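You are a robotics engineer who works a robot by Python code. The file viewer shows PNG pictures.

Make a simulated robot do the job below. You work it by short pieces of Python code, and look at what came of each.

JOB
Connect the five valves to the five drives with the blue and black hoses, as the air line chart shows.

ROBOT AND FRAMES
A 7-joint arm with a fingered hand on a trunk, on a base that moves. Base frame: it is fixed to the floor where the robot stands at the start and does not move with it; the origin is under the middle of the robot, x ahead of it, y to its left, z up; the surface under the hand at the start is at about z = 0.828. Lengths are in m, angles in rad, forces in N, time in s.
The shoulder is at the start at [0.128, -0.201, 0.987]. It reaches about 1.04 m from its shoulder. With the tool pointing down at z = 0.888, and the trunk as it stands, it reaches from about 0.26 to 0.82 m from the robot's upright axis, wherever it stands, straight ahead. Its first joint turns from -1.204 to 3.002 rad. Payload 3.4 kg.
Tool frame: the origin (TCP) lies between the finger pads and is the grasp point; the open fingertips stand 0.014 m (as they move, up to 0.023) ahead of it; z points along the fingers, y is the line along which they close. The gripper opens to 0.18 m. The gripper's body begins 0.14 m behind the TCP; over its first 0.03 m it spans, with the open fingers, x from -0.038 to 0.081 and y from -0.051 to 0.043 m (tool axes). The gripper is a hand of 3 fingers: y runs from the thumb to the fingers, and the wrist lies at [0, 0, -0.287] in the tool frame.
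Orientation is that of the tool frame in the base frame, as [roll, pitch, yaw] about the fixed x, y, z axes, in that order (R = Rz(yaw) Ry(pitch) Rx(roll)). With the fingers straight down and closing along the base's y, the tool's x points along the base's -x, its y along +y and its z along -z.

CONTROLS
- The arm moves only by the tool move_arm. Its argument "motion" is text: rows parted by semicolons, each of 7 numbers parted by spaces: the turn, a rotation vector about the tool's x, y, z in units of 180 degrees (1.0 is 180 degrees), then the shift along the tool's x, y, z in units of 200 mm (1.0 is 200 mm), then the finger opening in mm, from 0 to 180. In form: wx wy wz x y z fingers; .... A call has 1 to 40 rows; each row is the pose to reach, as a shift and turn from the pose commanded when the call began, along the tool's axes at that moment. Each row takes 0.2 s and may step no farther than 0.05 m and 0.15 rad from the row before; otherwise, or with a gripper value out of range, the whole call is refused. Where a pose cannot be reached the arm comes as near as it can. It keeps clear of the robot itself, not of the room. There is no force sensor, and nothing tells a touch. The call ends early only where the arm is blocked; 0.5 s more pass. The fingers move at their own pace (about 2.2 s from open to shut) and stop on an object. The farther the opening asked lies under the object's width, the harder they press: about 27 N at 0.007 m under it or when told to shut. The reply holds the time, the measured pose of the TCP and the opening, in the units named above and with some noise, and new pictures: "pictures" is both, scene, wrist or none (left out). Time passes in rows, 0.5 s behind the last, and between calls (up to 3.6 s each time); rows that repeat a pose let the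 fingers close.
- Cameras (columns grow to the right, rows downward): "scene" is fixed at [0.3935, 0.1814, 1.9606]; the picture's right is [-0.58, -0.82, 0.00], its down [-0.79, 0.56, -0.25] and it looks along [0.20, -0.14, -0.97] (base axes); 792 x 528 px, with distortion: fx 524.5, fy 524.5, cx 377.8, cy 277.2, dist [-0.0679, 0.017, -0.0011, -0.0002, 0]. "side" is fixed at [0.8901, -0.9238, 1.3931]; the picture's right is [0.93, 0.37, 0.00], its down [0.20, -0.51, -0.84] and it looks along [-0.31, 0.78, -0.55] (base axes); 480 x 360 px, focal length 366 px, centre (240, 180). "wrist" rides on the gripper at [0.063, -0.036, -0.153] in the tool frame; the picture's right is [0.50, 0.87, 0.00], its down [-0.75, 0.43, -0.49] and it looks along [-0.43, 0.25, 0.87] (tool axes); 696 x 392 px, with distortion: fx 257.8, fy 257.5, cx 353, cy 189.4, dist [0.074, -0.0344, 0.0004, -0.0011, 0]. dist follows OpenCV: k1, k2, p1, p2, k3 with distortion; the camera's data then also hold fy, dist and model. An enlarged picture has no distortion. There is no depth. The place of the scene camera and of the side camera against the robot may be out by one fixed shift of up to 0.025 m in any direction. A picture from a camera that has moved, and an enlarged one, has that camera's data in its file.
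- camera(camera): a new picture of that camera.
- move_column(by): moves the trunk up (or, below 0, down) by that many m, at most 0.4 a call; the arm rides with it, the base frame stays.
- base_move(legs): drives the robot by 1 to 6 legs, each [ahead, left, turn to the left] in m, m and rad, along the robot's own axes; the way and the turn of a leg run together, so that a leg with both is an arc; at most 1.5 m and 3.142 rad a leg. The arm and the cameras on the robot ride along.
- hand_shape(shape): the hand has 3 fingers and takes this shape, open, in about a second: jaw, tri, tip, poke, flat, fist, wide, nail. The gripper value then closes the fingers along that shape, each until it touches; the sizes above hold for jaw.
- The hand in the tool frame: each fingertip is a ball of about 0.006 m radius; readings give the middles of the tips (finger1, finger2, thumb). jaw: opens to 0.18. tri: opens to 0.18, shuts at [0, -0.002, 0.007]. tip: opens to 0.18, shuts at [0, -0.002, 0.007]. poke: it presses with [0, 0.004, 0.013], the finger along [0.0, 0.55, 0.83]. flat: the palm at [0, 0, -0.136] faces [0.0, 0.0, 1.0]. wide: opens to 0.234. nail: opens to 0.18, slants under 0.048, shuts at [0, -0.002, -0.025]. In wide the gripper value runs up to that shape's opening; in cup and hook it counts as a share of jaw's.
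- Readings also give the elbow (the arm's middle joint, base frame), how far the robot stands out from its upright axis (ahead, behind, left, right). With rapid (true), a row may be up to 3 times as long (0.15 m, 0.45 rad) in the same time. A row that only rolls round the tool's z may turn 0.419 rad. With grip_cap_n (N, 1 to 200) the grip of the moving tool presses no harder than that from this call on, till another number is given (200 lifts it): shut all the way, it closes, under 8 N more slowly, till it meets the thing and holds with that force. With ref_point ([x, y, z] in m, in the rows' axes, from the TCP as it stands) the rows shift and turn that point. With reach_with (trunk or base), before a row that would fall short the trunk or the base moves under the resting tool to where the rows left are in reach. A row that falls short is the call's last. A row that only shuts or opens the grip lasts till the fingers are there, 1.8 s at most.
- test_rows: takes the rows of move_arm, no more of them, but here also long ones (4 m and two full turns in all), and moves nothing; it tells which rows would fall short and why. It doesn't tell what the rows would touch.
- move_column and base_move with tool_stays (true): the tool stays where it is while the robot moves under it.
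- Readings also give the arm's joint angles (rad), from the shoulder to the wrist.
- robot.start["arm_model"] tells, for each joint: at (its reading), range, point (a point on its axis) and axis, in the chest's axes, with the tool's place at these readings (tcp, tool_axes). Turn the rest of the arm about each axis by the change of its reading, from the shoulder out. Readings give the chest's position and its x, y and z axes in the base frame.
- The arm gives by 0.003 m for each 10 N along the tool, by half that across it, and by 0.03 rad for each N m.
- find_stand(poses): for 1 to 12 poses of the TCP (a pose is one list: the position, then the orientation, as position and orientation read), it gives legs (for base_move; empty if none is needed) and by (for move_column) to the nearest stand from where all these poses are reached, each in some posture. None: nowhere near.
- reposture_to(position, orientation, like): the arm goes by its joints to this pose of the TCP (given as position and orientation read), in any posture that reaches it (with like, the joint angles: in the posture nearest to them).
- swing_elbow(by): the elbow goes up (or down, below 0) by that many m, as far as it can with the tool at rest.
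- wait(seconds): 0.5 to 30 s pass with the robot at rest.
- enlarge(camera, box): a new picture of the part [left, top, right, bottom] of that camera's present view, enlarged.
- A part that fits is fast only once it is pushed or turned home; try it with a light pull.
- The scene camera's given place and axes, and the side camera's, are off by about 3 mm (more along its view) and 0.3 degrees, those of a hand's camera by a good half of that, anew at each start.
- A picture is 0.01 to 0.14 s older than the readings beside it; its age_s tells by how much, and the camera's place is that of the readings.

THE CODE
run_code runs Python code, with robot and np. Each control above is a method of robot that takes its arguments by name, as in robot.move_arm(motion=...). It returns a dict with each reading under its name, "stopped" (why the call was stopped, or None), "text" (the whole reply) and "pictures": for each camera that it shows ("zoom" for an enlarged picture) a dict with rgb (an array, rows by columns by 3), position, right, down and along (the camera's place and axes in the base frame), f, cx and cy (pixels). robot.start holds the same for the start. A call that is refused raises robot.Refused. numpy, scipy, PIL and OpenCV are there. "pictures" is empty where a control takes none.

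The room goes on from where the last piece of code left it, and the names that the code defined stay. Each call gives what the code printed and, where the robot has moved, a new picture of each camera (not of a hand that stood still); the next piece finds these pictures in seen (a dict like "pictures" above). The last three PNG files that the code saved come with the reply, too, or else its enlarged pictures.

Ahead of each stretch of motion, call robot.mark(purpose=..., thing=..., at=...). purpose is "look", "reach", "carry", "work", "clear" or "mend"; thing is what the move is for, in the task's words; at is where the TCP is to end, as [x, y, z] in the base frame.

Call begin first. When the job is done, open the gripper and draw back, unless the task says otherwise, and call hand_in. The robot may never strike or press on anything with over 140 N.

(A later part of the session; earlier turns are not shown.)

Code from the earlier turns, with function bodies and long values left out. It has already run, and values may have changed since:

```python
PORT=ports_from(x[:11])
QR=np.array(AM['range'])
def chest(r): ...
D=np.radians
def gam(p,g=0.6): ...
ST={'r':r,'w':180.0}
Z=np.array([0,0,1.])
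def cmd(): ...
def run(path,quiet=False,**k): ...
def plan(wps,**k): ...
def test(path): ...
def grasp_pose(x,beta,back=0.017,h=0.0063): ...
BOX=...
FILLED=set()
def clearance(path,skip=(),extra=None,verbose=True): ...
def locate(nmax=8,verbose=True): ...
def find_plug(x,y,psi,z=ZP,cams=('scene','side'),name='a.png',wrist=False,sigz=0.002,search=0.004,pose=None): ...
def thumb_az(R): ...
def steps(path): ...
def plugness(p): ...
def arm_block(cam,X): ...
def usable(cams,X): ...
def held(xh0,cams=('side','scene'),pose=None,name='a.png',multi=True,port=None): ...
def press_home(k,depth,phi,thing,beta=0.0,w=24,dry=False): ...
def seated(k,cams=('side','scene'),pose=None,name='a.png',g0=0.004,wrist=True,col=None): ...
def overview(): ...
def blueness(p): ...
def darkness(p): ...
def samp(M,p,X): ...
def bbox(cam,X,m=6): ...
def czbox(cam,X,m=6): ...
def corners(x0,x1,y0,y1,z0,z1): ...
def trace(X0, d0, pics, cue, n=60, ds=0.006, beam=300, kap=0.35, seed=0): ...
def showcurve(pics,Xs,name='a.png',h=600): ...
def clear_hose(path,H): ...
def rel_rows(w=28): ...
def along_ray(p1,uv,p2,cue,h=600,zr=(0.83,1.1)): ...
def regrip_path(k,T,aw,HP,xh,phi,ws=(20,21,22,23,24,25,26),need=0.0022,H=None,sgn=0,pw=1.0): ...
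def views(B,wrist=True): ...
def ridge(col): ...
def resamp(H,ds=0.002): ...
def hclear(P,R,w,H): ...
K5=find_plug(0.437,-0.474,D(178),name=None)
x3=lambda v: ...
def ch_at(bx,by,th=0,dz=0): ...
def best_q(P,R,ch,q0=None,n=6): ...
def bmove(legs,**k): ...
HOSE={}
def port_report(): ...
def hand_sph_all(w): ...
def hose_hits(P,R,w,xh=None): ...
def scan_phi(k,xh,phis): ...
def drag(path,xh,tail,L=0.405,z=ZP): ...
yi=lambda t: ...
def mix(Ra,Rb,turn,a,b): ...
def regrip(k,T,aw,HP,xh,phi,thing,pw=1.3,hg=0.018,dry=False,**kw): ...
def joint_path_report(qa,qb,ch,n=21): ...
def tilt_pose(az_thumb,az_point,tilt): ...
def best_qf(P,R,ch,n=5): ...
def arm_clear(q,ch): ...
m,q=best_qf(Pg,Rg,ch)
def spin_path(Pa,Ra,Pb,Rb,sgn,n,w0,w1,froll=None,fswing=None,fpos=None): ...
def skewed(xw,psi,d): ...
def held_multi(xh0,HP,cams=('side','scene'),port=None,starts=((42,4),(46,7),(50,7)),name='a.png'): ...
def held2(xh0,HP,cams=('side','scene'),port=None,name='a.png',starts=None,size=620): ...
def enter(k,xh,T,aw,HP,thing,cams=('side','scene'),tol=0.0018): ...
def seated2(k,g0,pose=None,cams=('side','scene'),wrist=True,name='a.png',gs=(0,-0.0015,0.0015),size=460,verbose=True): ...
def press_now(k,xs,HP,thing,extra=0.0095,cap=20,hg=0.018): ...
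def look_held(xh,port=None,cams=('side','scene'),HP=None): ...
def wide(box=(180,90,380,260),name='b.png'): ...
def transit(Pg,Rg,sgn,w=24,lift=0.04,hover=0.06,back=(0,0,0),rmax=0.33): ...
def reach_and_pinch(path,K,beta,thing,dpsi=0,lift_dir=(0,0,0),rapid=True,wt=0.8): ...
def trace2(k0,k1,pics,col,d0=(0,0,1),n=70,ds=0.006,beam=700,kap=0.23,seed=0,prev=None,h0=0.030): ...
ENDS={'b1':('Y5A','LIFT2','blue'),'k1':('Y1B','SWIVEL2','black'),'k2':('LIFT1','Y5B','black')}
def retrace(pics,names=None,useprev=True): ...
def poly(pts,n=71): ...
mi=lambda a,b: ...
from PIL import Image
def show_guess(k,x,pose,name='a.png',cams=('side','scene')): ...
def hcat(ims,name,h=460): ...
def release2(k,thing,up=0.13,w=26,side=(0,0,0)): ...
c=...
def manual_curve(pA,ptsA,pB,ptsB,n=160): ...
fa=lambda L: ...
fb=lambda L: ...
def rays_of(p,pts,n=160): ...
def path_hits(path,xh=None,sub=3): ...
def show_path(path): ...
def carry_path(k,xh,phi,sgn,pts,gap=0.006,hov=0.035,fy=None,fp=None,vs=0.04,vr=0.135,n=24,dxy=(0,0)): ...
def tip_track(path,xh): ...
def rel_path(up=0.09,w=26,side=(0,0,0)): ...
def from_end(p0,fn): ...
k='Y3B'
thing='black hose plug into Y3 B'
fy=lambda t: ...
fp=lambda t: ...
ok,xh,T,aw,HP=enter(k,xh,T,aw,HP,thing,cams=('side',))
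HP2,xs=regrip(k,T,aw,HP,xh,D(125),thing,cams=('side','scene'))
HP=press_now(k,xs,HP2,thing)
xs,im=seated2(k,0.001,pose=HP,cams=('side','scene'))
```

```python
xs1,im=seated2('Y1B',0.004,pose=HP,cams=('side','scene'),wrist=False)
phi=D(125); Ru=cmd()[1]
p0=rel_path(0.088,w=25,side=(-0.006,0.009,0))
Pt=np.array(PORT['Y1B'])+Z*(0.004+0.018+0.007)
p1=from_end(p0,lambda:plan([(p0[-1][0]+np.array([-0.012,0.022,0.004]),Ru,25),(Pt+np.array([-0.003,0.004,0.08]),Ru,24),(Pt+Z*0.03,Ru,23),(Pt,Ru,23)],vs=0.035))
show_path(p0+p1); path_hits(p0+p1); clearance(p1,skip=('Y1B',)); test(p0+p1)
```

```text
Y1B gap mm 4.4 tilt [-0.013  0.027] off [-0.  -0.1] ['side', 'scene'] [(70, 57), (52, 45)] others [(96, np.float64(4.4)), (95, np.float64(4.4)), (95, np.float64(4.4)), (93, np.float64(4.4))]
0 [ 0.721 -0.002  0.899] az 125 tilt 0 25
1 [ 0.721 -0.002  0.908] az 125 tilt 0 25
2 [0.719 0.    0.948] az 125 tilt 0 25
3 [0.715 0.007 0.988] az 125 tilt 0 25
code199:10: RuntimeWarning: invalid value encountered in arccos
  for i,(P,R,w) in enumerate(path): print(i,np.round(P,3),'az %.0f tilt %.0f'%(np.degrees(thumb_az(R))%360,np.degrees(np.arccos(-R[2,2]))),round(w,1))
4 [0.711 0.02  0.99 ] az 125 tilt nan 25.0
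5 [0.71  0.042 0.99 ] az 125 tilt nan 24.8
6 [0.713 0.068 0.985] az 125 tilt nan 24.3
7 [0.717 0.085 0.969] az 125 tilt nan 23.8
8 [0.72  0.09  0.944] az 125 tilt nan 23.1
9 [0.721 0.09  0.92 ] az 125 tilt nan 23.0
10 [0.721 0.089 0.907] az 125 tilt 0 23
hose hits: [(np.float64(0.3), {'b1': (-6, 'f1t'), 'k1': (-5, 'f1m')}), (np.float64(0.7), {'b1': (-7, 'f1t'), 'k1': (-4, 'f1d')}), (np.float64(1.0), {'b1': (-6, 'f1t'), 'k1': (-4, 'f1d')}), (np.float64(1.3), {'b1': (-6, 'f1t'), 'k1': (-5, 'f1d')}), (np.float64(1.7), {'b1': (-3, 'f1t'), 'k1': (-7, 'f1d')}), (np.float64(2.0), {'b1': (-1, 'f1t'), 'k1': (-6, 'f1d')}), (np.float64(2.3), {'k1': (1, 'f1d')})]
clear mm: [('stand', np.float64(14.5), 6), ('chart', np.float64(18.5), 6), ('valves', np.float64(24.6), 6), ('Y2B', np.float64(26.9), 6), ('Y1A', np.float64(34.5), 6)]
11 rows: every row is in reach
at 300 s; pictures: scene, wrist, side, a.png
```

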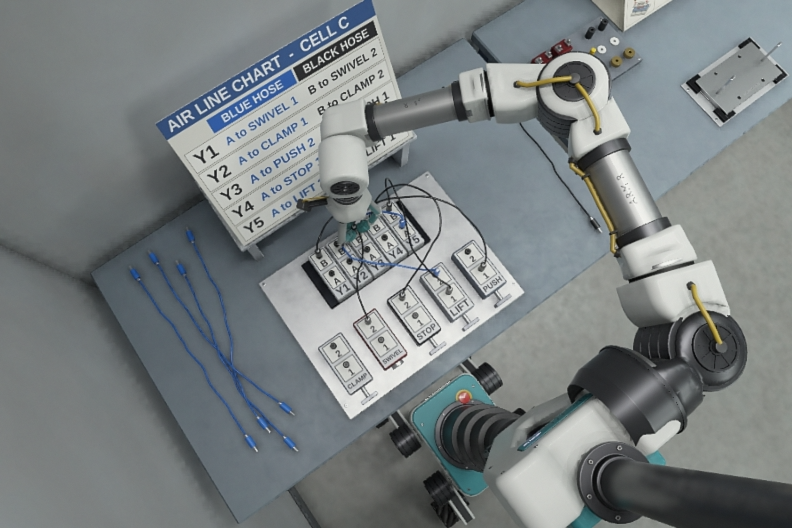

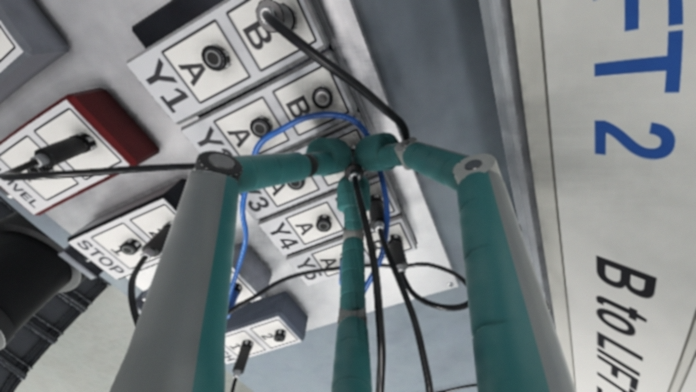

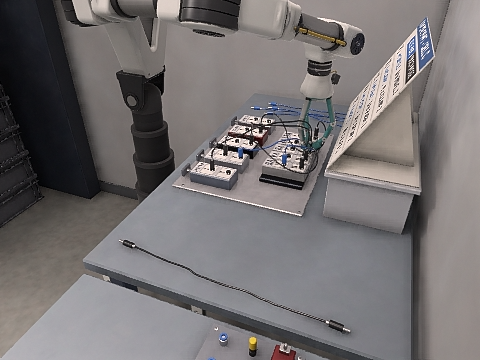

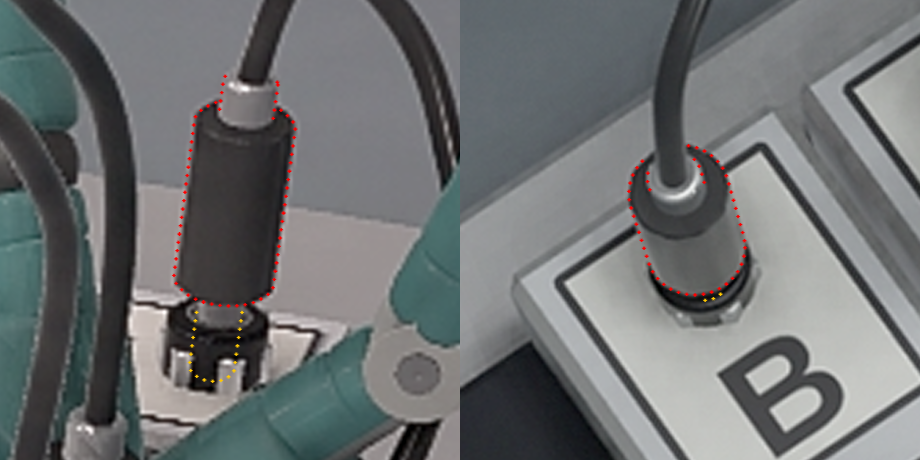

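```python
robot.mark(purpose='clear',thing='black hose plug in Y3 B',at=list(map(float,p0[-1][0])))
run(p0,grip_cap_n=5)
wide()
```

```text
t 301.7 pos [0.7161, 0.008, 0.9884] ori [3.138, 0.003, 0.617] w 0.0252 stopped None
 tips [[0.0168, 0.0098, 0.0064], [-0.017, 0.0099, 0.0073], [0.0001, -0.019, 0.0087]] 
 q [1.796, 0.372, -1.868, 1.473, -1.361, 1.379, -1.127] elbow [0.5724, -0.3091, 1.3413] chest [0.1889, -0.0043, 1.2767]
 err mm [ 1.4  0.8 -0.1] cam [ 2.6  1.6 -0.3] rad [-0.0047  0.0004 -0.0006]
at 302 s; pictures: scene, wrist, side, b.png
```

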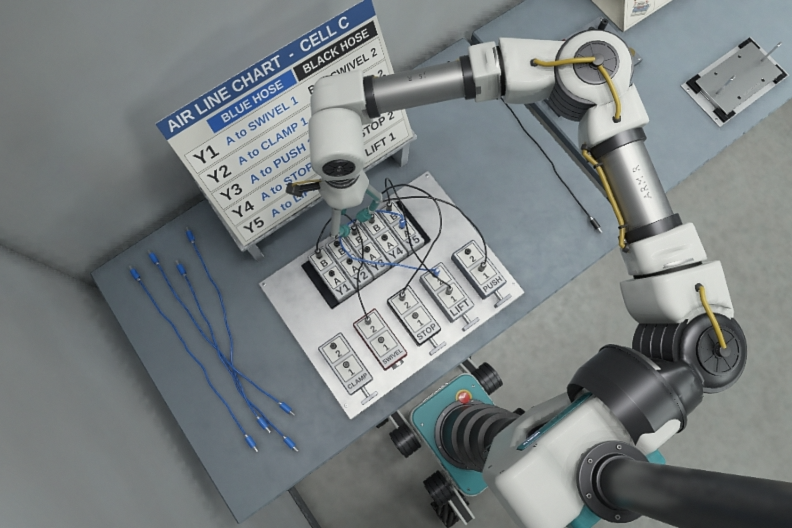

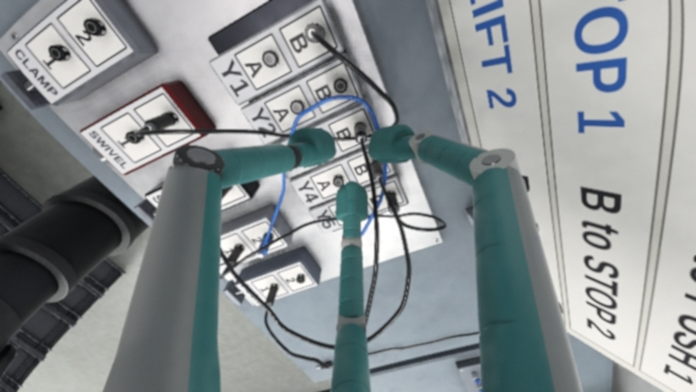

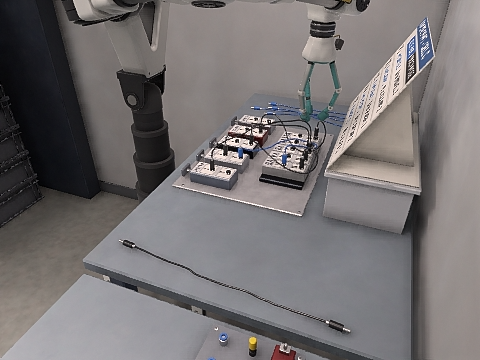

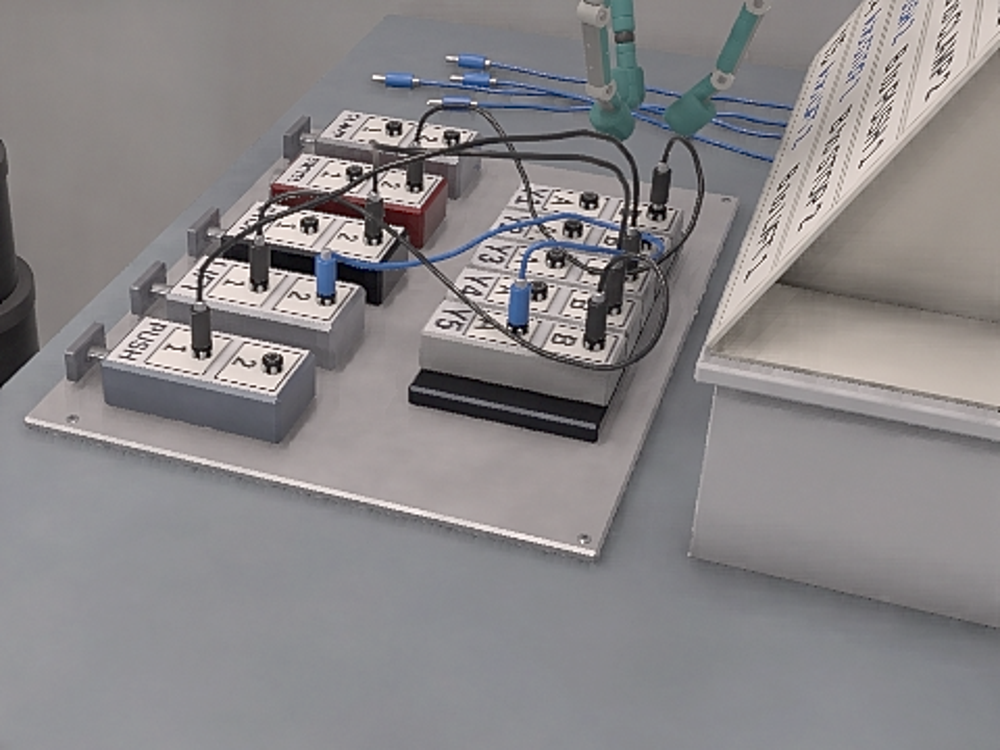

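```python
k='Y1B'; thing='black hose plug into Y1 B'
p1=[(P-np.array([0.001,0.0005,0])*min(1,(i+1)/3),R,w) for i,(P,R,w) in enumerate(p1)]
robot.mark(purpose='reach',thing=thing,at=list(map(float,p1[-1][0])))
run(p1)
HP2=locate()
xs,im=seated2(k,0.0044,pose=HP2)
print(HP2[0]-np.array(PORT[k]))
```

```text
t 303.5 pos [0.7217, 0.0905, 0.9062] ori [3.137, 0.009, 0.616] w 0.0237 stopped None
 tips [[0.0159, 0.0105, 0.0067], [-0.0155, 0.0097, 0.0072], [-0.0001, -0.0177, 0.0076]] 
 q [1.651, 0.152, -1.892, 1.271, -1.421, 1.3, -1.091] elbow [0.5907, -0.2231, 1.2884] chest [0.1908, -0.0028, 1.2756]
 err mm [ 1.6  1.5 -1.2] cam [ 2.7  3.3 -2.4] rad [-0.009   0.0047 -0.0016]
rings [('Y2A', [0.3, 0.9]), ('CLAMP2', [0.8, 0.7]), ('CLAMP1', [0.8, 0.8]), ('PUSH2', [-0.9, -0.1])] 
 corr [-0.2 -0.5  0.4] [ 0.0025 -0.001   0.0016] res 0.5
Y1B gap mm 4.3 tilt [-0.012  0.034] off [-0.  0.] ['side', 'scene'] [(52, 46), (51, 44), (58, 44)] others [(126, np.float64(4.3)), (123, np.float64(4.3)), (123, np.float64(4.3)), (123, np.float64(4.3))]
[0.0006 0.0007 0.028 ]
at 303 s; pictures: scene, wrist, side, a.png
```

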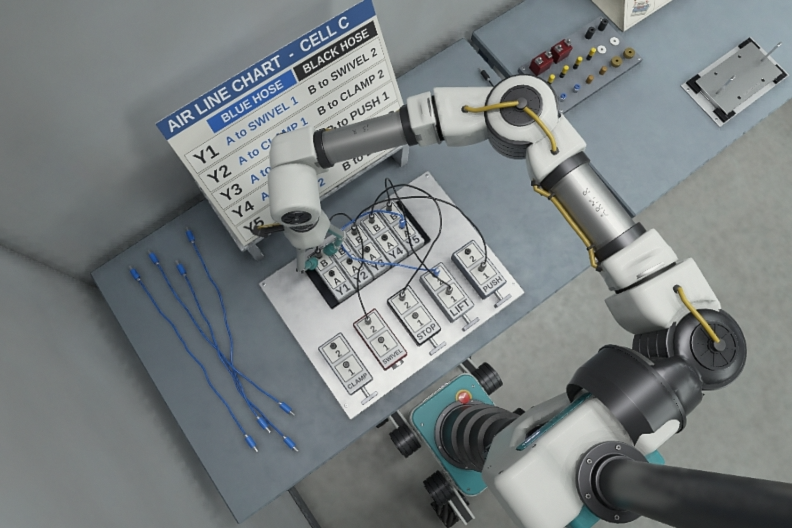

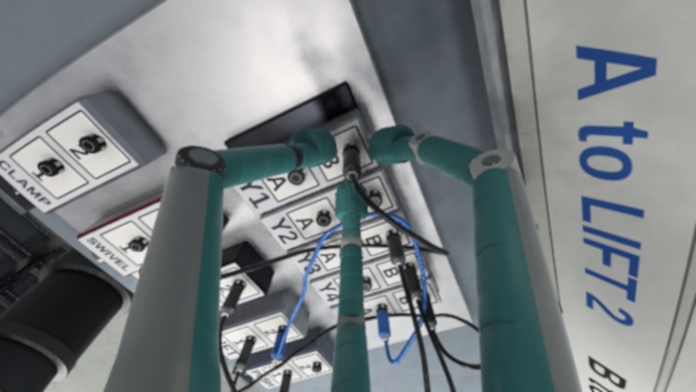

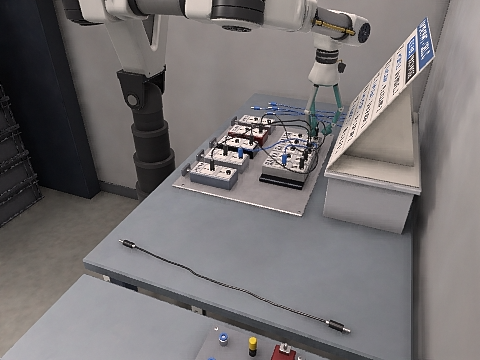

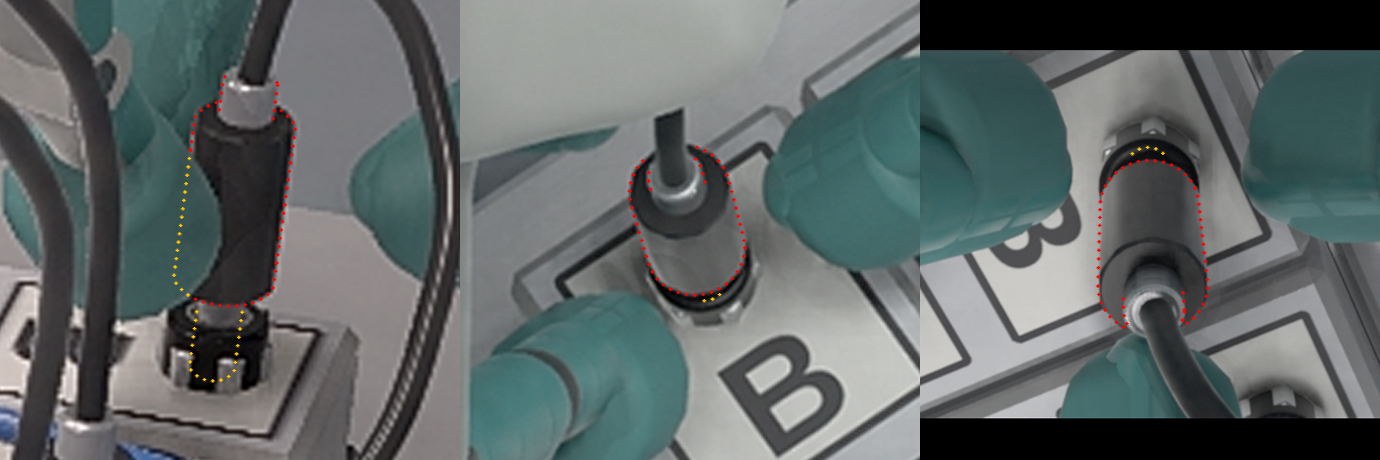

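```python
HP=press_now(k,xs,HP2,thing)
xs,im=seated2(k,0.001,pose=HP,cams=('side','scene'))
```

```text
t 305.5 pos [0.7195, 0.0902, 0.898] ori [-3.142, -0.003, 0.615] w 0.0121 stopped None
 tips [[0.0087, 0.0041, 0.0054], [-0.0089, 0.0049, 0.006], [0.0003, -0.0076, 0.0048]] 
 q [1.641, 0.154, -1.895, 1.276, -1.435, 1.279, -1.084] elbow [0.5915, -0.228, 1.2851] chest [0.1881, -0.0042, 1.2757]
 err mm [-1.  -0.1  5.4] cam [-0.9  0.9  6.3] rad [ 0.0014 -0.0027 -0.0026]
rings [('Y2A', [0.1, 0.3]), ('CLAMP2', [0.9, 0.0]), ('CLAMP1', [0.9, 0.1]), ('SWIVEL1', [0.4, 0.4])] 
 corr [0.  0.  0.6] [ 0.0015 -0.0006  0.0012] res 0.5
arm gave mm [-0.8609  0.5573  6.3193] went down 7.477144082326581
Y1B gap mm -0.2 tilt [-0.035  0.023] off [0.1 0.1] ['side', 'scene'] [(26, 20), (21, 17), (26, 22)] others [(55, np.float64(-0.2)), (54, np.float64(-0.2)), (51, np.float64(-0.2)), (50, np.float64(-0.2))]
at 306 s; pictures: scene, wrist, side, a.png
```

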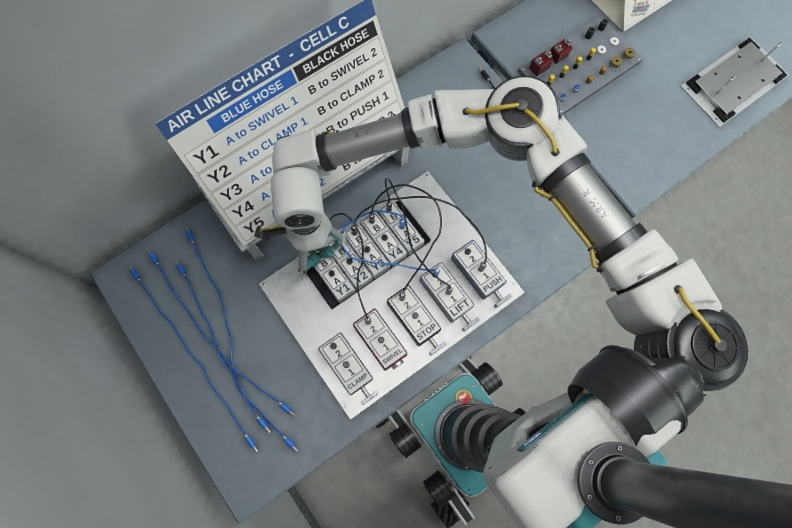

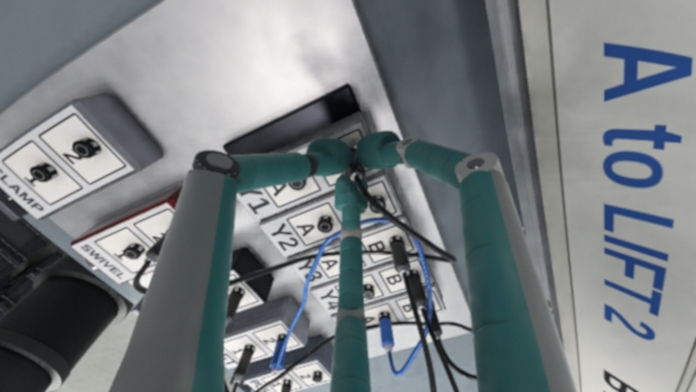

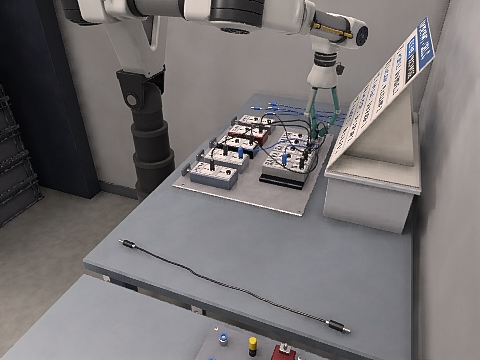

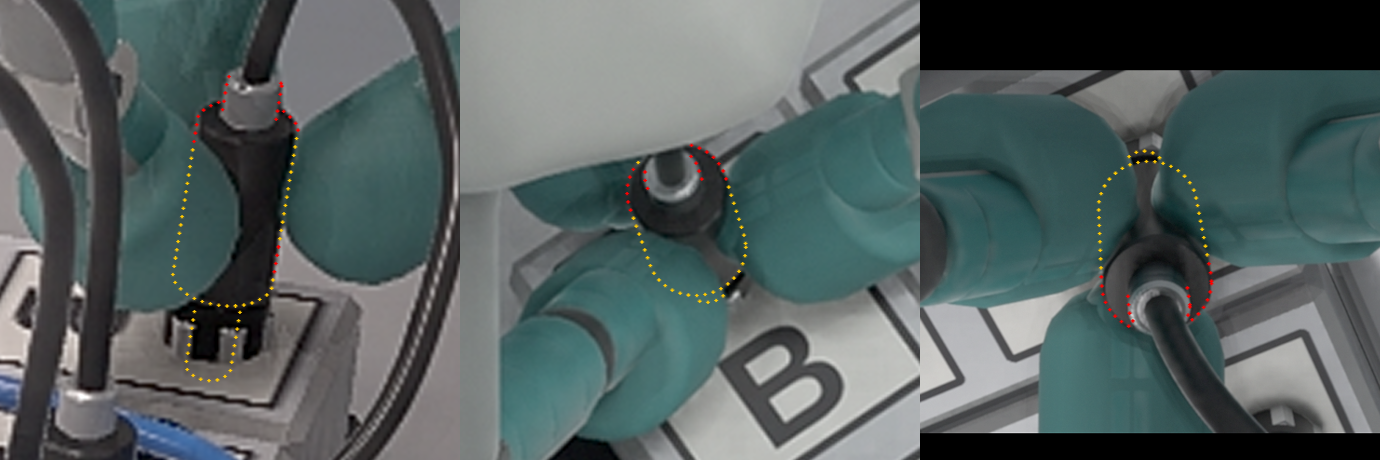

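```python
print(FILLED); print(QR); print(BOX)
ch=chest(ST['r'])
for (x,y) in [(0.74,-0.31),(0.78,-0.31),(0.81,-0.32)]:
  for psi in (265,275,285,295):
    o=[]
    for b in (47,54):
        Pg,Rg=grasp_pose([x,y,D(psi)],D(b))
        c=clearance([(Pg,Rg,24),(Pg+Z*0.03,Rg,24)],verbose=False)
        m=best_q(Pg,Rg,ch,q0=np.array([1.6,0.9,-2,1.7,-2.4,1.1,2.4]),n=3)
        o.append((b,[(a[0],round(float(a[1]))) for a in c if a[0]!='table'][:2] if isinstance(c,list) else c,np.round(m[0],2),np.round(m[1],2),hose_hits(Pg,Rg,24)))
    print(x,y,psi,o)
```

```text
{'Y5A', 'LIFT2', 'Y4B', 'Y1B', 'STOP2', 'Y3B', 'SWIVEL2', 'Y5B', 'LIFT1', 'PUSH1'}
[[-1.1519  2.9671]
 [-0.4014  2.5656]
 [-2.5656  2.5656]
 [ 0.0349  2.5133]
 [-2.8623  2.8623]
 [-2.0071  2.0071]
 [-3.002   3.002 ]]
{'table': ((0.365, -0.535, 0.79), (1.0, 0.53, 0.82)), 'table2': ((0.39, -1.4, 0.79), (1.0, -0.55, 0.84)), 'board': ((0.404, -0.237, 0.82), (0.761, 0.231, 0.828)), 'valves': ((0.612, -0.118, 0.82), (0.737, 0.113, 0.87)), 'vbase': ((0.618, -0.138, 0.82), (0.737, 0.132, 0.842)), 'stand': ((0.795, -0.215, 0.82), (0.99, 0.212, 0.955)), 'wall': ((1.02, -2, 0), (2, 2, 3)), 'wallL': ((-1, 0.585, 0), (2, 2, 3)), 'CLAMP': ((0.445, np.float64(0.14210855696905844), 0.82), (0.563, np.float64(0.20410855696905844), 0.862)), 'SWIVEL': ((0.445, np.float64(0.05400949070270153), 0.82), (0.563, np.float64(0.11600949070270153), 0.862)), 'STOP': ((0.445, np.float64(-0.03408957556365536), 0.82), (0.563, np.float64(0.027910424436344637), 0.862)), 'LIFT': ((0.445, np.float64(-0.12218864183001227), 0.82), (0.563, np.float64(-0.06018864183001227), 0.862)), 'PUSH': ((0.445, np.float64(-0.21028770809636915), 0.82), (0.563, np.float64(-0.14828770809636915), 0.862))}
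Traceback (most recent call last):
  File "code221", line 10, in <module>
    o.append((b,[(a[0],round(float(a[1]))) for a in c if a[0]!='table'][:2] if isinstance(c,list) else c,np.round(m[0],2),np.round(m[1],2),hose_hits(Pg,Rg,24)))
                             ~~~~~^^^^^^
TypeError: float() argument must be a string or a real number, not 'tuple'
at 306 s; pictures: none, as the robot has not moved
```

```python
print(c[:3] if isinstance(c,list) else c, m)
def cl2(path,skip=(),n=2,drop=('table',)):
    c=clearance(path,skip=skip,verbose=False)
    return [(a,round(float(v[0])*1000)) for a,v in c if a not in drop][:n]
for (x,y) in [(0.74,-0.31),(0.78,-0.31),(0.81,-0.32)]:
  for psi in (265,275,285,295):
    o=[]
    for b in (47,54):
        Pg,Rg=grasp_pose([x,y,D(psi)],D(b))
        m=best_q(Pg,Rg,ch,q0=np.array([1.6,0.9,-2,1.7,-2.4,1.1,2.4]),n=3)
        o.append((b,cl2([(Pg,Rg,24),(Pg+Z*0.03,Rg,24)]),np.round(m[0],2).tolist(),np.round(m[1],2).tolist(),hose_hits(Pg,Rg,24)))
    print(x,y,psi,*o,sep='  ')
```

```text
[('stand', (np.float64(-0.0042381346521708045), 0)), ('table', (np.float64(-0.0009616969661155831), 0)), ('chart', (np.float64(0.0034790421140524844), 0))] (np.float64(0.2963168040408831), array([ 1.5016,  0.4621, -1.9995,  1.2388, -1.9497,  1.7052,  2.5198]))
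0.74  -0.31  265  (47, [('stand', -4), ('chart', 3)], 0.27, [1.48, 0.47, -1.95, 1.24, -1.99, 1.73, 2.51], {'k3': (-11, 'body')})  (54, [('stand', -3), ('chart', 1)], 0.35, [1.49, 0.56, -1.92, 1.3, -1.95, 1.66, 2.48], {})
0.74  -0.31  275  (47, [('stand', 11), ('chart', 23)], 0.31, [1.49, 0.52, -1.97, 1.39, -2.07, 1.7, 2.46], {'k3': (-35, 'body')})  (54, [('stand', 15), ('chart', 20)], 0.38, [1.51, 0.6, -1.93, 1.43, -2.02, 1.62, 2.41], {'k3': (-8, 'body')})
0.74  -0.31  285  (47, [('board', 19), ('stand', 19)], 0.35, [1.51, 0.57, -1.98, 1.53, -2.16, 1.65, 2.4], {'k3': (-49, 'body')})  (54, [('stand', 20), ('board', 24)], 0.41, [1.5, 0.66, -1.91, 1.55, -2.12, 1.59, 2.32], {'k3': (-20, 'body')})
0.74  -0.31  295  (47, [('board', 15), ('stand', 32)], 0.38, [1.5, 0.64, -1.97, 1.66, -2.28, 1.62, 2.32], {'k3': (-55, 'body')})  (54, [('board', 20), ('stand', 31)], 0.45, [1.49, 0.72, -1.89, 1.66, -2.21, 1.55, 2.22], {'k3': (-24, 'body')})
0.78  -0.31  265  (47, [('stand', -35), ('chart', -30)], 0.31, [1.47, 0.4, -1.94, 1.06, -1.99, 1.7, 2.4], {})  (54, [('chart', -30), ('stand', -22)], 0.38, [1.49, 0.49, -1.91, 1.12, -1.94, 1.63, 2.38], {})
0.78  -0.31  275  (47, [('stand', -23), ('chart', -11)], 0.35, [1.49, 0.46, -1.96, 1.23, -2.06, 1.65, 2.37], {'k3': (-7, 'body')})  (54, [('stand', -22), ('chart', -20)], 0.42, [1.5, 0.54, -1.92, 1.26, -2.01, 1.58, 2.32], {})
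0.78  -0.31  285  (47, [('stand', -9), ('chart', 7)], 0.4, [1.51, 0.52, -1.98, 1.38, -2.15, 1.6, 2.32], {'k3': (-31, 'body')})  (54, [('stand', -5), ('chart', -1)], 0.46, [1.5, 0.6, -1.91, 1.4, -2.1, 1.54, 2.24], {'k3': (0, 'body')})
0.78  -0.31  295  (47, [('stand', -2), ('chart', 24)], 0.44, [1.51, 0.59, -1.97, 1.52, -2.25, 1.57, 2.24], {'k3': (-44, 'body')})  (54, [('stand', 1), ('chart', 15)], 0.5, [1.5, 0.66, -1.9, 1.52, -2.19, 1.5, 2.15], {'k3': (-10, 'body')})
0.81  -0.32  265  (47, [('chart', -56), ('stand', -35)], 0.35, [1.45, 0.36, -1.94, 0.91, -1.99, 1.66, 2.3], {})  (54, [('chart', -44), ('stand', -21)], 0.41, [1.48, 0.44, -1.91, 0.98, -1.93, 1.59, 2.28], {})
0.81  -0.32  275  (47, [('chart', -37), ('stand', -35)], 0.39, [1.48, 0.42, -1.96, 1.1, -2.06, 1.61, 2.28], {})  (54, [('chart', -26), ('stand', -22)], 0.46, [1.49, 0.5, -1.91, 1.13, -2.0, 1.55, 2.23], {})
0.81  -0.32  285  (47, [('stand', -31), ('chart', -18)], 0.44, [1.5, 0.49, -1.97, 1.26, -2.14, 1.56, 2.24], {'k3': (-7, 'body')})  (54, [('chart', -26), ('stand', -22)], 0.5, [1.5, 0.57, -1.91, 1.28, -2.09, 1.5, 2.16], {})
0.81  -0.32  295  (47, [('stand', -9), ('chart', -1)], 0.49, [1.5, 0.57, -1.96, 1.41, -2.25, 1.52, 2.17], {'k3': (-24, 'body')})  (54, [('stand', -15), ('chart', -11)], 0.55, [1.5, 0.64, -1.89, 1.4, -2.17, 1.46, 2.07], {})
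at 306 s; pictures: none, as the robot has not moved
```

```python
K5n=find_plug(K5[0],K5[1],K5[3],name='a.png'); print(K5n)
HOSE['k4']=poly(np.array([(0.498,-0.179,0.90),(0.505,-0.178,0.935),(0.545,-0.17,0.985),(0.60,-0.14,1.025),(0.66,-0.09,1.03),(0.705,-0.04,1.0),(0.72,-0.01,0.96),(0.7215,-0.003,0.91)]))
K=K5n; beta=D(47); Pg,Rg=grasp_pose(x3(K),beta)
p0=rel_path(0.095,w=25)
p1=from_end(p0,lambda:transit(Pg,Rg,-1,lift=0.15,hover=0.06))
def show_path(path):
    for i,(P,R,w) in enumerate(path): print(i,np.round(P,3),'az %.0f tilt %.0f'%(np.degrees(thumb_az(R))%360,np.degrees(np.arccos(np.clip(-R[2,2],-1,1)))),round(w,1))
show_path(p0+p1); path_hits(p0+p1); clearance(p1); test(p0+p1)
```

```text
plug [ 0.4337 -0.4734  0.8266] psi 175.3 pitch 0.0 [(101, 6), (86, 79)]
[ 0.4337 -0.4734  0.8266  3.0592  0.0007]
roll -0.87 steps [0.0505 0.0714 0.0466]
0 [0.721 0.09  0.897] az 125 tilt 0 25
1 [0.721 0.09  0.906] az 125 tilt 0 25
2 [0.721 0.09  0.95 ] az 125 tilt 0 25
3 [0.721 0.09  0.993] az 125 tilt 0 25
4 [0.716 0.081 1.043] az 126 tilt 1 24.9
5 [0.708 0.065 1.072] az 128 tilt 2 24.9
6 [0.697 0.04  1.093] az 130 tilt 4 24.8
7 [0.68  0.006 1.106] az 133 tilt 6 24.8
8 [ 0.663 -0.029  1.114] az 136 tilt 9 24.7
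9 [ 0.647 -0.064  1.117] az 140 tilt 12 24.7
10 [ 0.63  -0.1    1.117] az 143 tilt 14 24.6
11 [ 0.613 -0.135  1.112] az 146 tilt 17 24.6
12 [ 0.596 -0.17   1.104] az 150 tilt 20 24.5
13 [ 0.579 -0.205  1.092] az 153 tilt 22 24.5
14 [ 0.563 -0.24   1.078] az 156 tilt 25 24.4
15 [ 0.546 -0.275  1.062] az 160 tilt 28 24.4
16 [ 0.529 -0.31   1.043] az 163 tilt 30 24.3
17 [ 0.512 -0.345  1.023] az 166 tilt 33 24.3
18 [ 0.495 -0.38   1.002] az 169 tilt 36 24.2
19 [ 0.479 -0.416  0.979] az 171 tilt 38 24.2
20 [ 0.465 -0.445  0.957] az 173 tilt 41 24.1
21 [ 0.457 -0.46   0.936] az 174 tilt 42 24.1
22 [ 0.45  -0.475  0.915] az 175 tilt 43 24.0
23 [ 0.45  -0.475  0.899] az 175 tilt 43 24.0
24 [ 0.45  -0.475  0.878] az 175 tilt 43 24.0
25 [ 0.45  -0.475  0.863] az 175 tilt 43 24.0
26 [ 0.45  -0.475  0.855] az 175 tilt 43 24
hose hits: []
clear mm: [('table', np.float64(18.2), 22), ('table2', np.float64(31.4), 22), ('chart', np.float64(81.8), 0), ('stand', np.float64(95.0), 0), ('Y1B', np.float64(118.6), 0)]
27 rows: every row is in reach
at 306 s; pictures: scene, wrist, side, a.png
```

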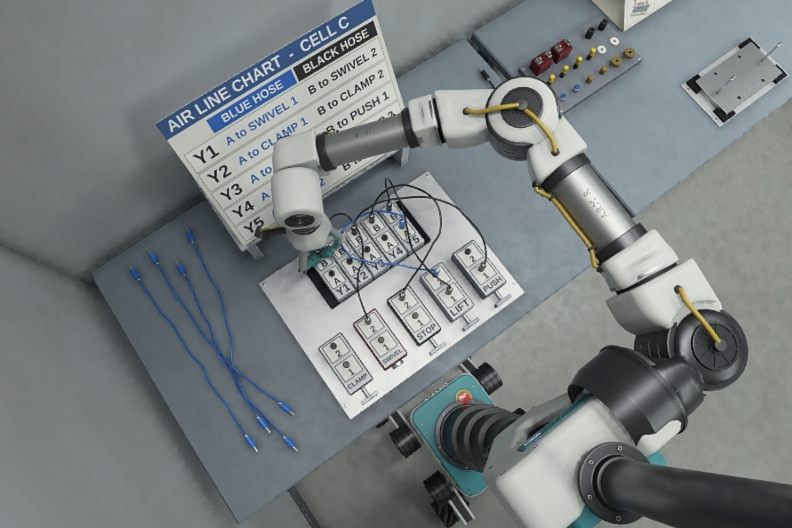

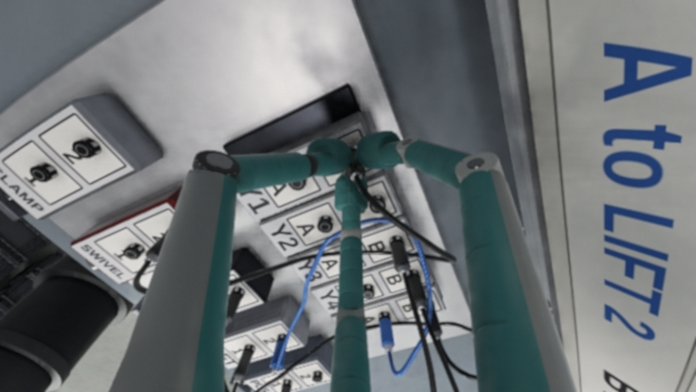

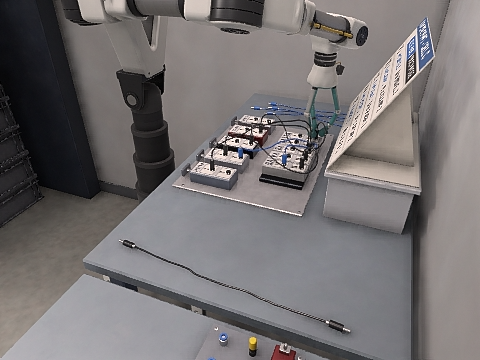

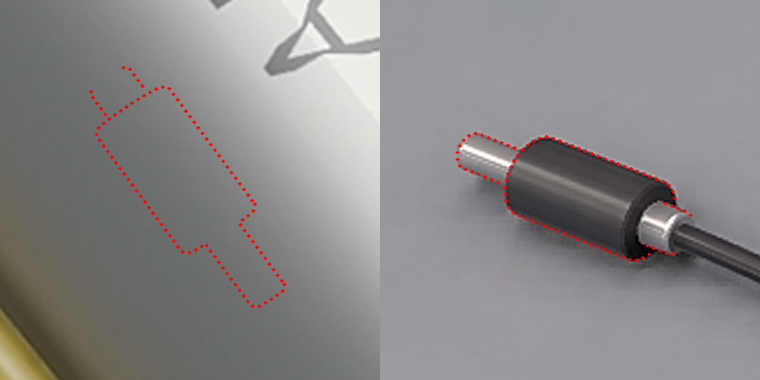

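```python
print(cl2([(Pg,Rg,24)],n=3))
robot.mark(purpose='clear',thing='black hose plug in Y1 B',at=list(map(float,p0[-1][0])))
run(p0,grip_cap_n=5)
res=reach_and_pinch(p1,K,beta,'black hose for Y2 B to CLAMP 2')
xh,T,aw,HP=res; print(xh,T,aw)
```

```text
[('table2', 23), ('board', 187), ('PUSH', 210)]
t 306.9 pos [0.7219, 0.0901, 0.9927] ori [-3.138, -0.002, 0.616] w 0.0244 stopped None
 tips [[0.0158, 0.0099, 0.0067], [-0.0168, 0.0086, 0.0073], [0.0002, -0.0177, 0.007]] 
 q [1.792, 0.178, -1.845, 1.312, -1.323, 1.393, -1.093] elbow [0.5867, -0.2341, 1.3404] chest [0.1907, -0.0034, 1.2707]
 err mm [ 1.4 -0.2 -0.7] cam [ 0.6  0.9 -0.8] rad [ 0.0041  0.0004 -0.0016]
t 312.1 pos [0.4485, -0.4751, 0.8537] ori [-2.398, -0.005, 1.485] w 0.0262 stopped None
 tips [[0.0158, 0.0099, 0.0067], [-0.0168, 0.0086, 0.0073], [0.0001, -0.0183, 0.0074]] 
 q [1.475, 1.304, -1.997, 1.445, -1.375, 1.759, -2.939] elbow [0.3358, -0.5622, 1.2395] chest [0.1883, -0.0086, 1.2692]
 err mm [-1.8 -0.4 -1.6] cam [-1.3 -0.6 -1.6] rad [ 0.0044 -0.0073 -0.0034]
plug [ 0.4355 -0.4728  0.8266] psi 175.4 pitch -0.0 [(76, 68)]
wrist - fixed [1.803 0.539] 0.14140034531170767
t 313.9 pos [0.4371, -0.474, 0.8339] ori [-2.386, 0.003, 1.485] w 0.0156 stopped None
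 tips [[0.0104, 0.0039, 0.0056], [-0.0097, 0.0048, 0.0061], [-0.0002, -0.0095, 0.0058]] 
 q [1.436, 1.3, -2.005, 1.452, -1.379, 1.717, -2.932] elbow [0.3338, -0.563, 1.236] chest [0.1883, -0.0083, 1.2692]
 err mm [-1.4 -0.8 -1.5] cam [-0.5  1.3 -2. ] rad [-0.0026  0.0053 -0.0046]
span 0.0201
t 315.2 pos [0.4396, -0.4727, 0.8615] ori [-2.388, 0.002, 1.487] w 0.0138 stopped None
 tips [[0.0111, 0.0046, 0.0061], [-0.0097, 0.0048, 0.0061], [0.0001, -0.0093, 0.006]] 
 q [1.475, 1.33, -1.977, 1.487, -1.388, 1.778, -2.916] elbow [0.3272, -0.5664, 1.2427] chest [0.1882, -0.0086, 1.2692]
 err mm [1.1 0.5 0.4] cam [ 1.5  0.5 -0.8] rad [-0.0017  0.0033 -0.0026]
in hand M [1.3 6.1 6.6] beta 44.5 side 0.7 back 14.9 shift [-1.  -1.   1.6] ['side', 'scene'] [(34, 30), (41, 37), (57, 43)] 
 tip [ 0.4109 -0.4692  0.8507] axis [-0.9946  0.0958 -0.0411]
[0.0013 0.0061 0.0066 0.7761 0.0123 0.0149] [ 0.4109 -0.4692  0.8507] [-0.9946  0.0958 -0.0411]
at 315 s; pictures: scene, wrist, side, c.png, a.png
```

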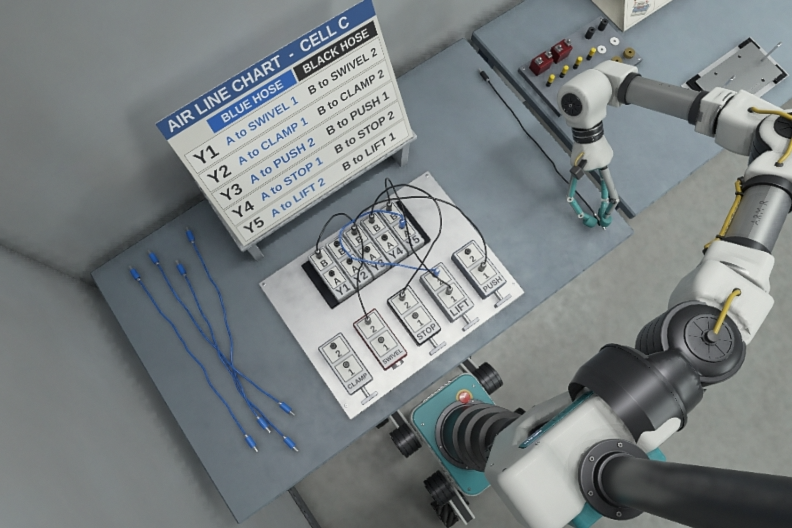

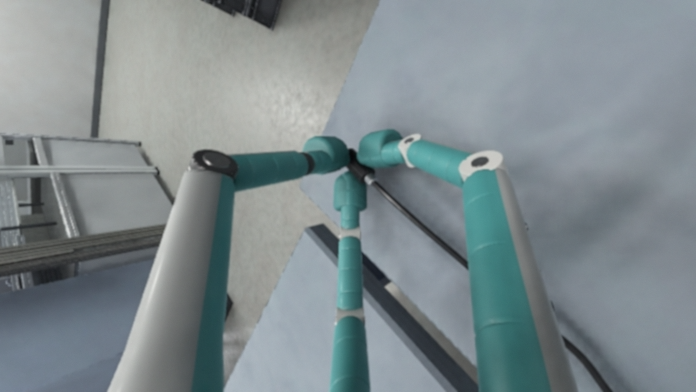

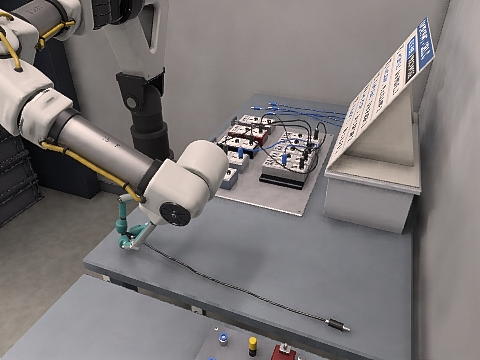

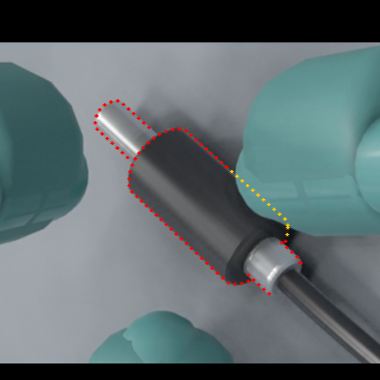

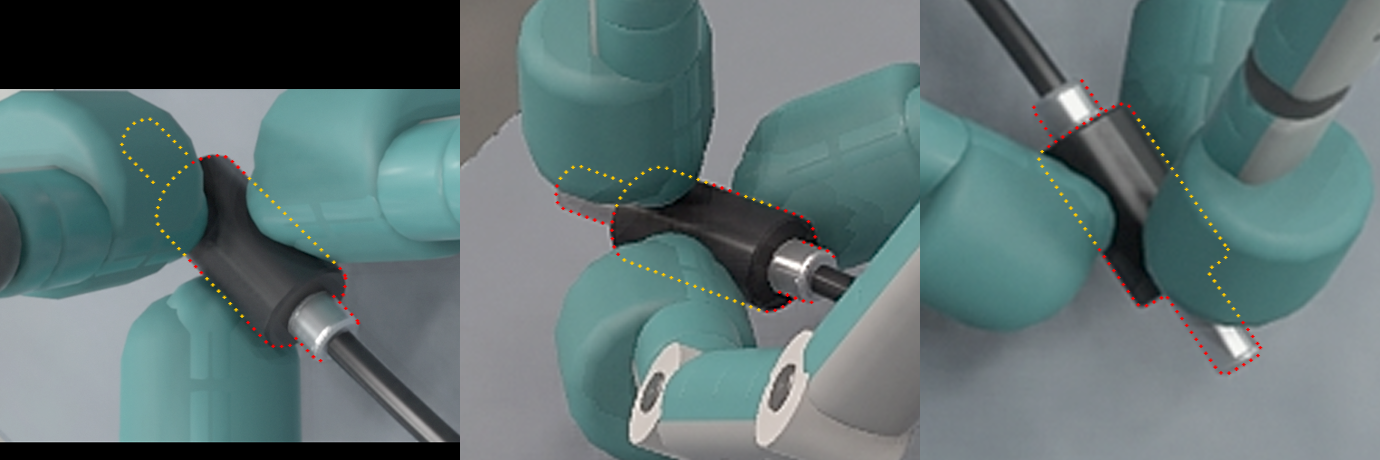

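```python
pics=views(corners(0.47,0.80,-0.22,0.13,0.86,1.02),wrist=False)
ENDS['k4']=('PUSH1','Y3B','black')
retrace(pics,['b1','k1'])
showcurve(pics,[HOSE[n] for n in ('b1','k1','k3','k4')],name='c.png')
port_report()
scan_phi('Y2B',xh,[120,128,135,142,150,165,180])
Vv=views(corners(0.66,0.75,-0.04,0.09,0.87,0.91),wrist=False)
for i,p in enumerate(Vv): Image.fromarray(gam(p,0.7)).resize((p['rgb'].shape[1]*3//2,p['rgb'].shape[0]*3//2),Image.BICUBIC).save('v%d.png'%i)
```

```text
Y2A ['b1 8 mm at az 295, h 9', 'k1 27 mm at az 233, h 3']
Y2B ['b1 9 mm at az 245, h 6', 'k1 25 mm at az 28, h 62']
Y3A ['k1 10 mm at az 61, h -6']
Y4A ['k4 20 mm at az 321, h 138']
PUSH2 ['k4 9 mm at az 108, h 113']
120 [('Y1B', 11), ('Y1A', 11)] slant {'b1': (1, 'plug'), 'k1': (1, 'f1m')} hover {'k1': (-4, 'f1d')} upright {} q 0.17
128 [('Y1A', 8), ('Y1B', 17)] slant {'b1': (1, 'plug'), 'k1': (-1, 'f1m')} hover {'k1': (-5, 'f1d')} upright {} q 0.2
135 [('Y1A', 7), ('Y1B', 16)] slant {'b1': (1, 'plug'), 'k1': (-4, 'f1m')} hover {'k1': (-6, 'f1d')} upright {'k4': (2, 'f2p')} q 0.24
142 [('Y1A', 7), ('Y1B', 13)] slant {'b1': (1, 'plug'), 'k1': (-6, 'f1m')} hover {'k1': (-6, 'f1d')} upright {'k4': (-5, 'f2p')} q 0.28
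150 [('Y1B', 9), ('Y1A', 11)] slant {'b1': (1, 'plug'), 'k1': (-8, 'f1m')} hover {'k1': (-3, 'f1d')} upright {'k4': (-8, 'f2m')} q 0.33
165 [('Y2A', 5), ('Y1B', 5)] slant {'b1': (0, 'tht'), 'k1': (-1, 'f1m')} hover {'k1': (2, 'f1d')} upright {'k4': (2, 'f2m')} q 0.44
180 [('Y2A', 3), ('Y3B', 5)] slant {'b1': (-3, 'tht'), 'k1': (-8, 'thm')} hover {'k1': (2, 'thm')} upright {'b1': (4, 'f2t')} q 0.49
at 315 s; pictures: c.png, v0.png, v1.png
```

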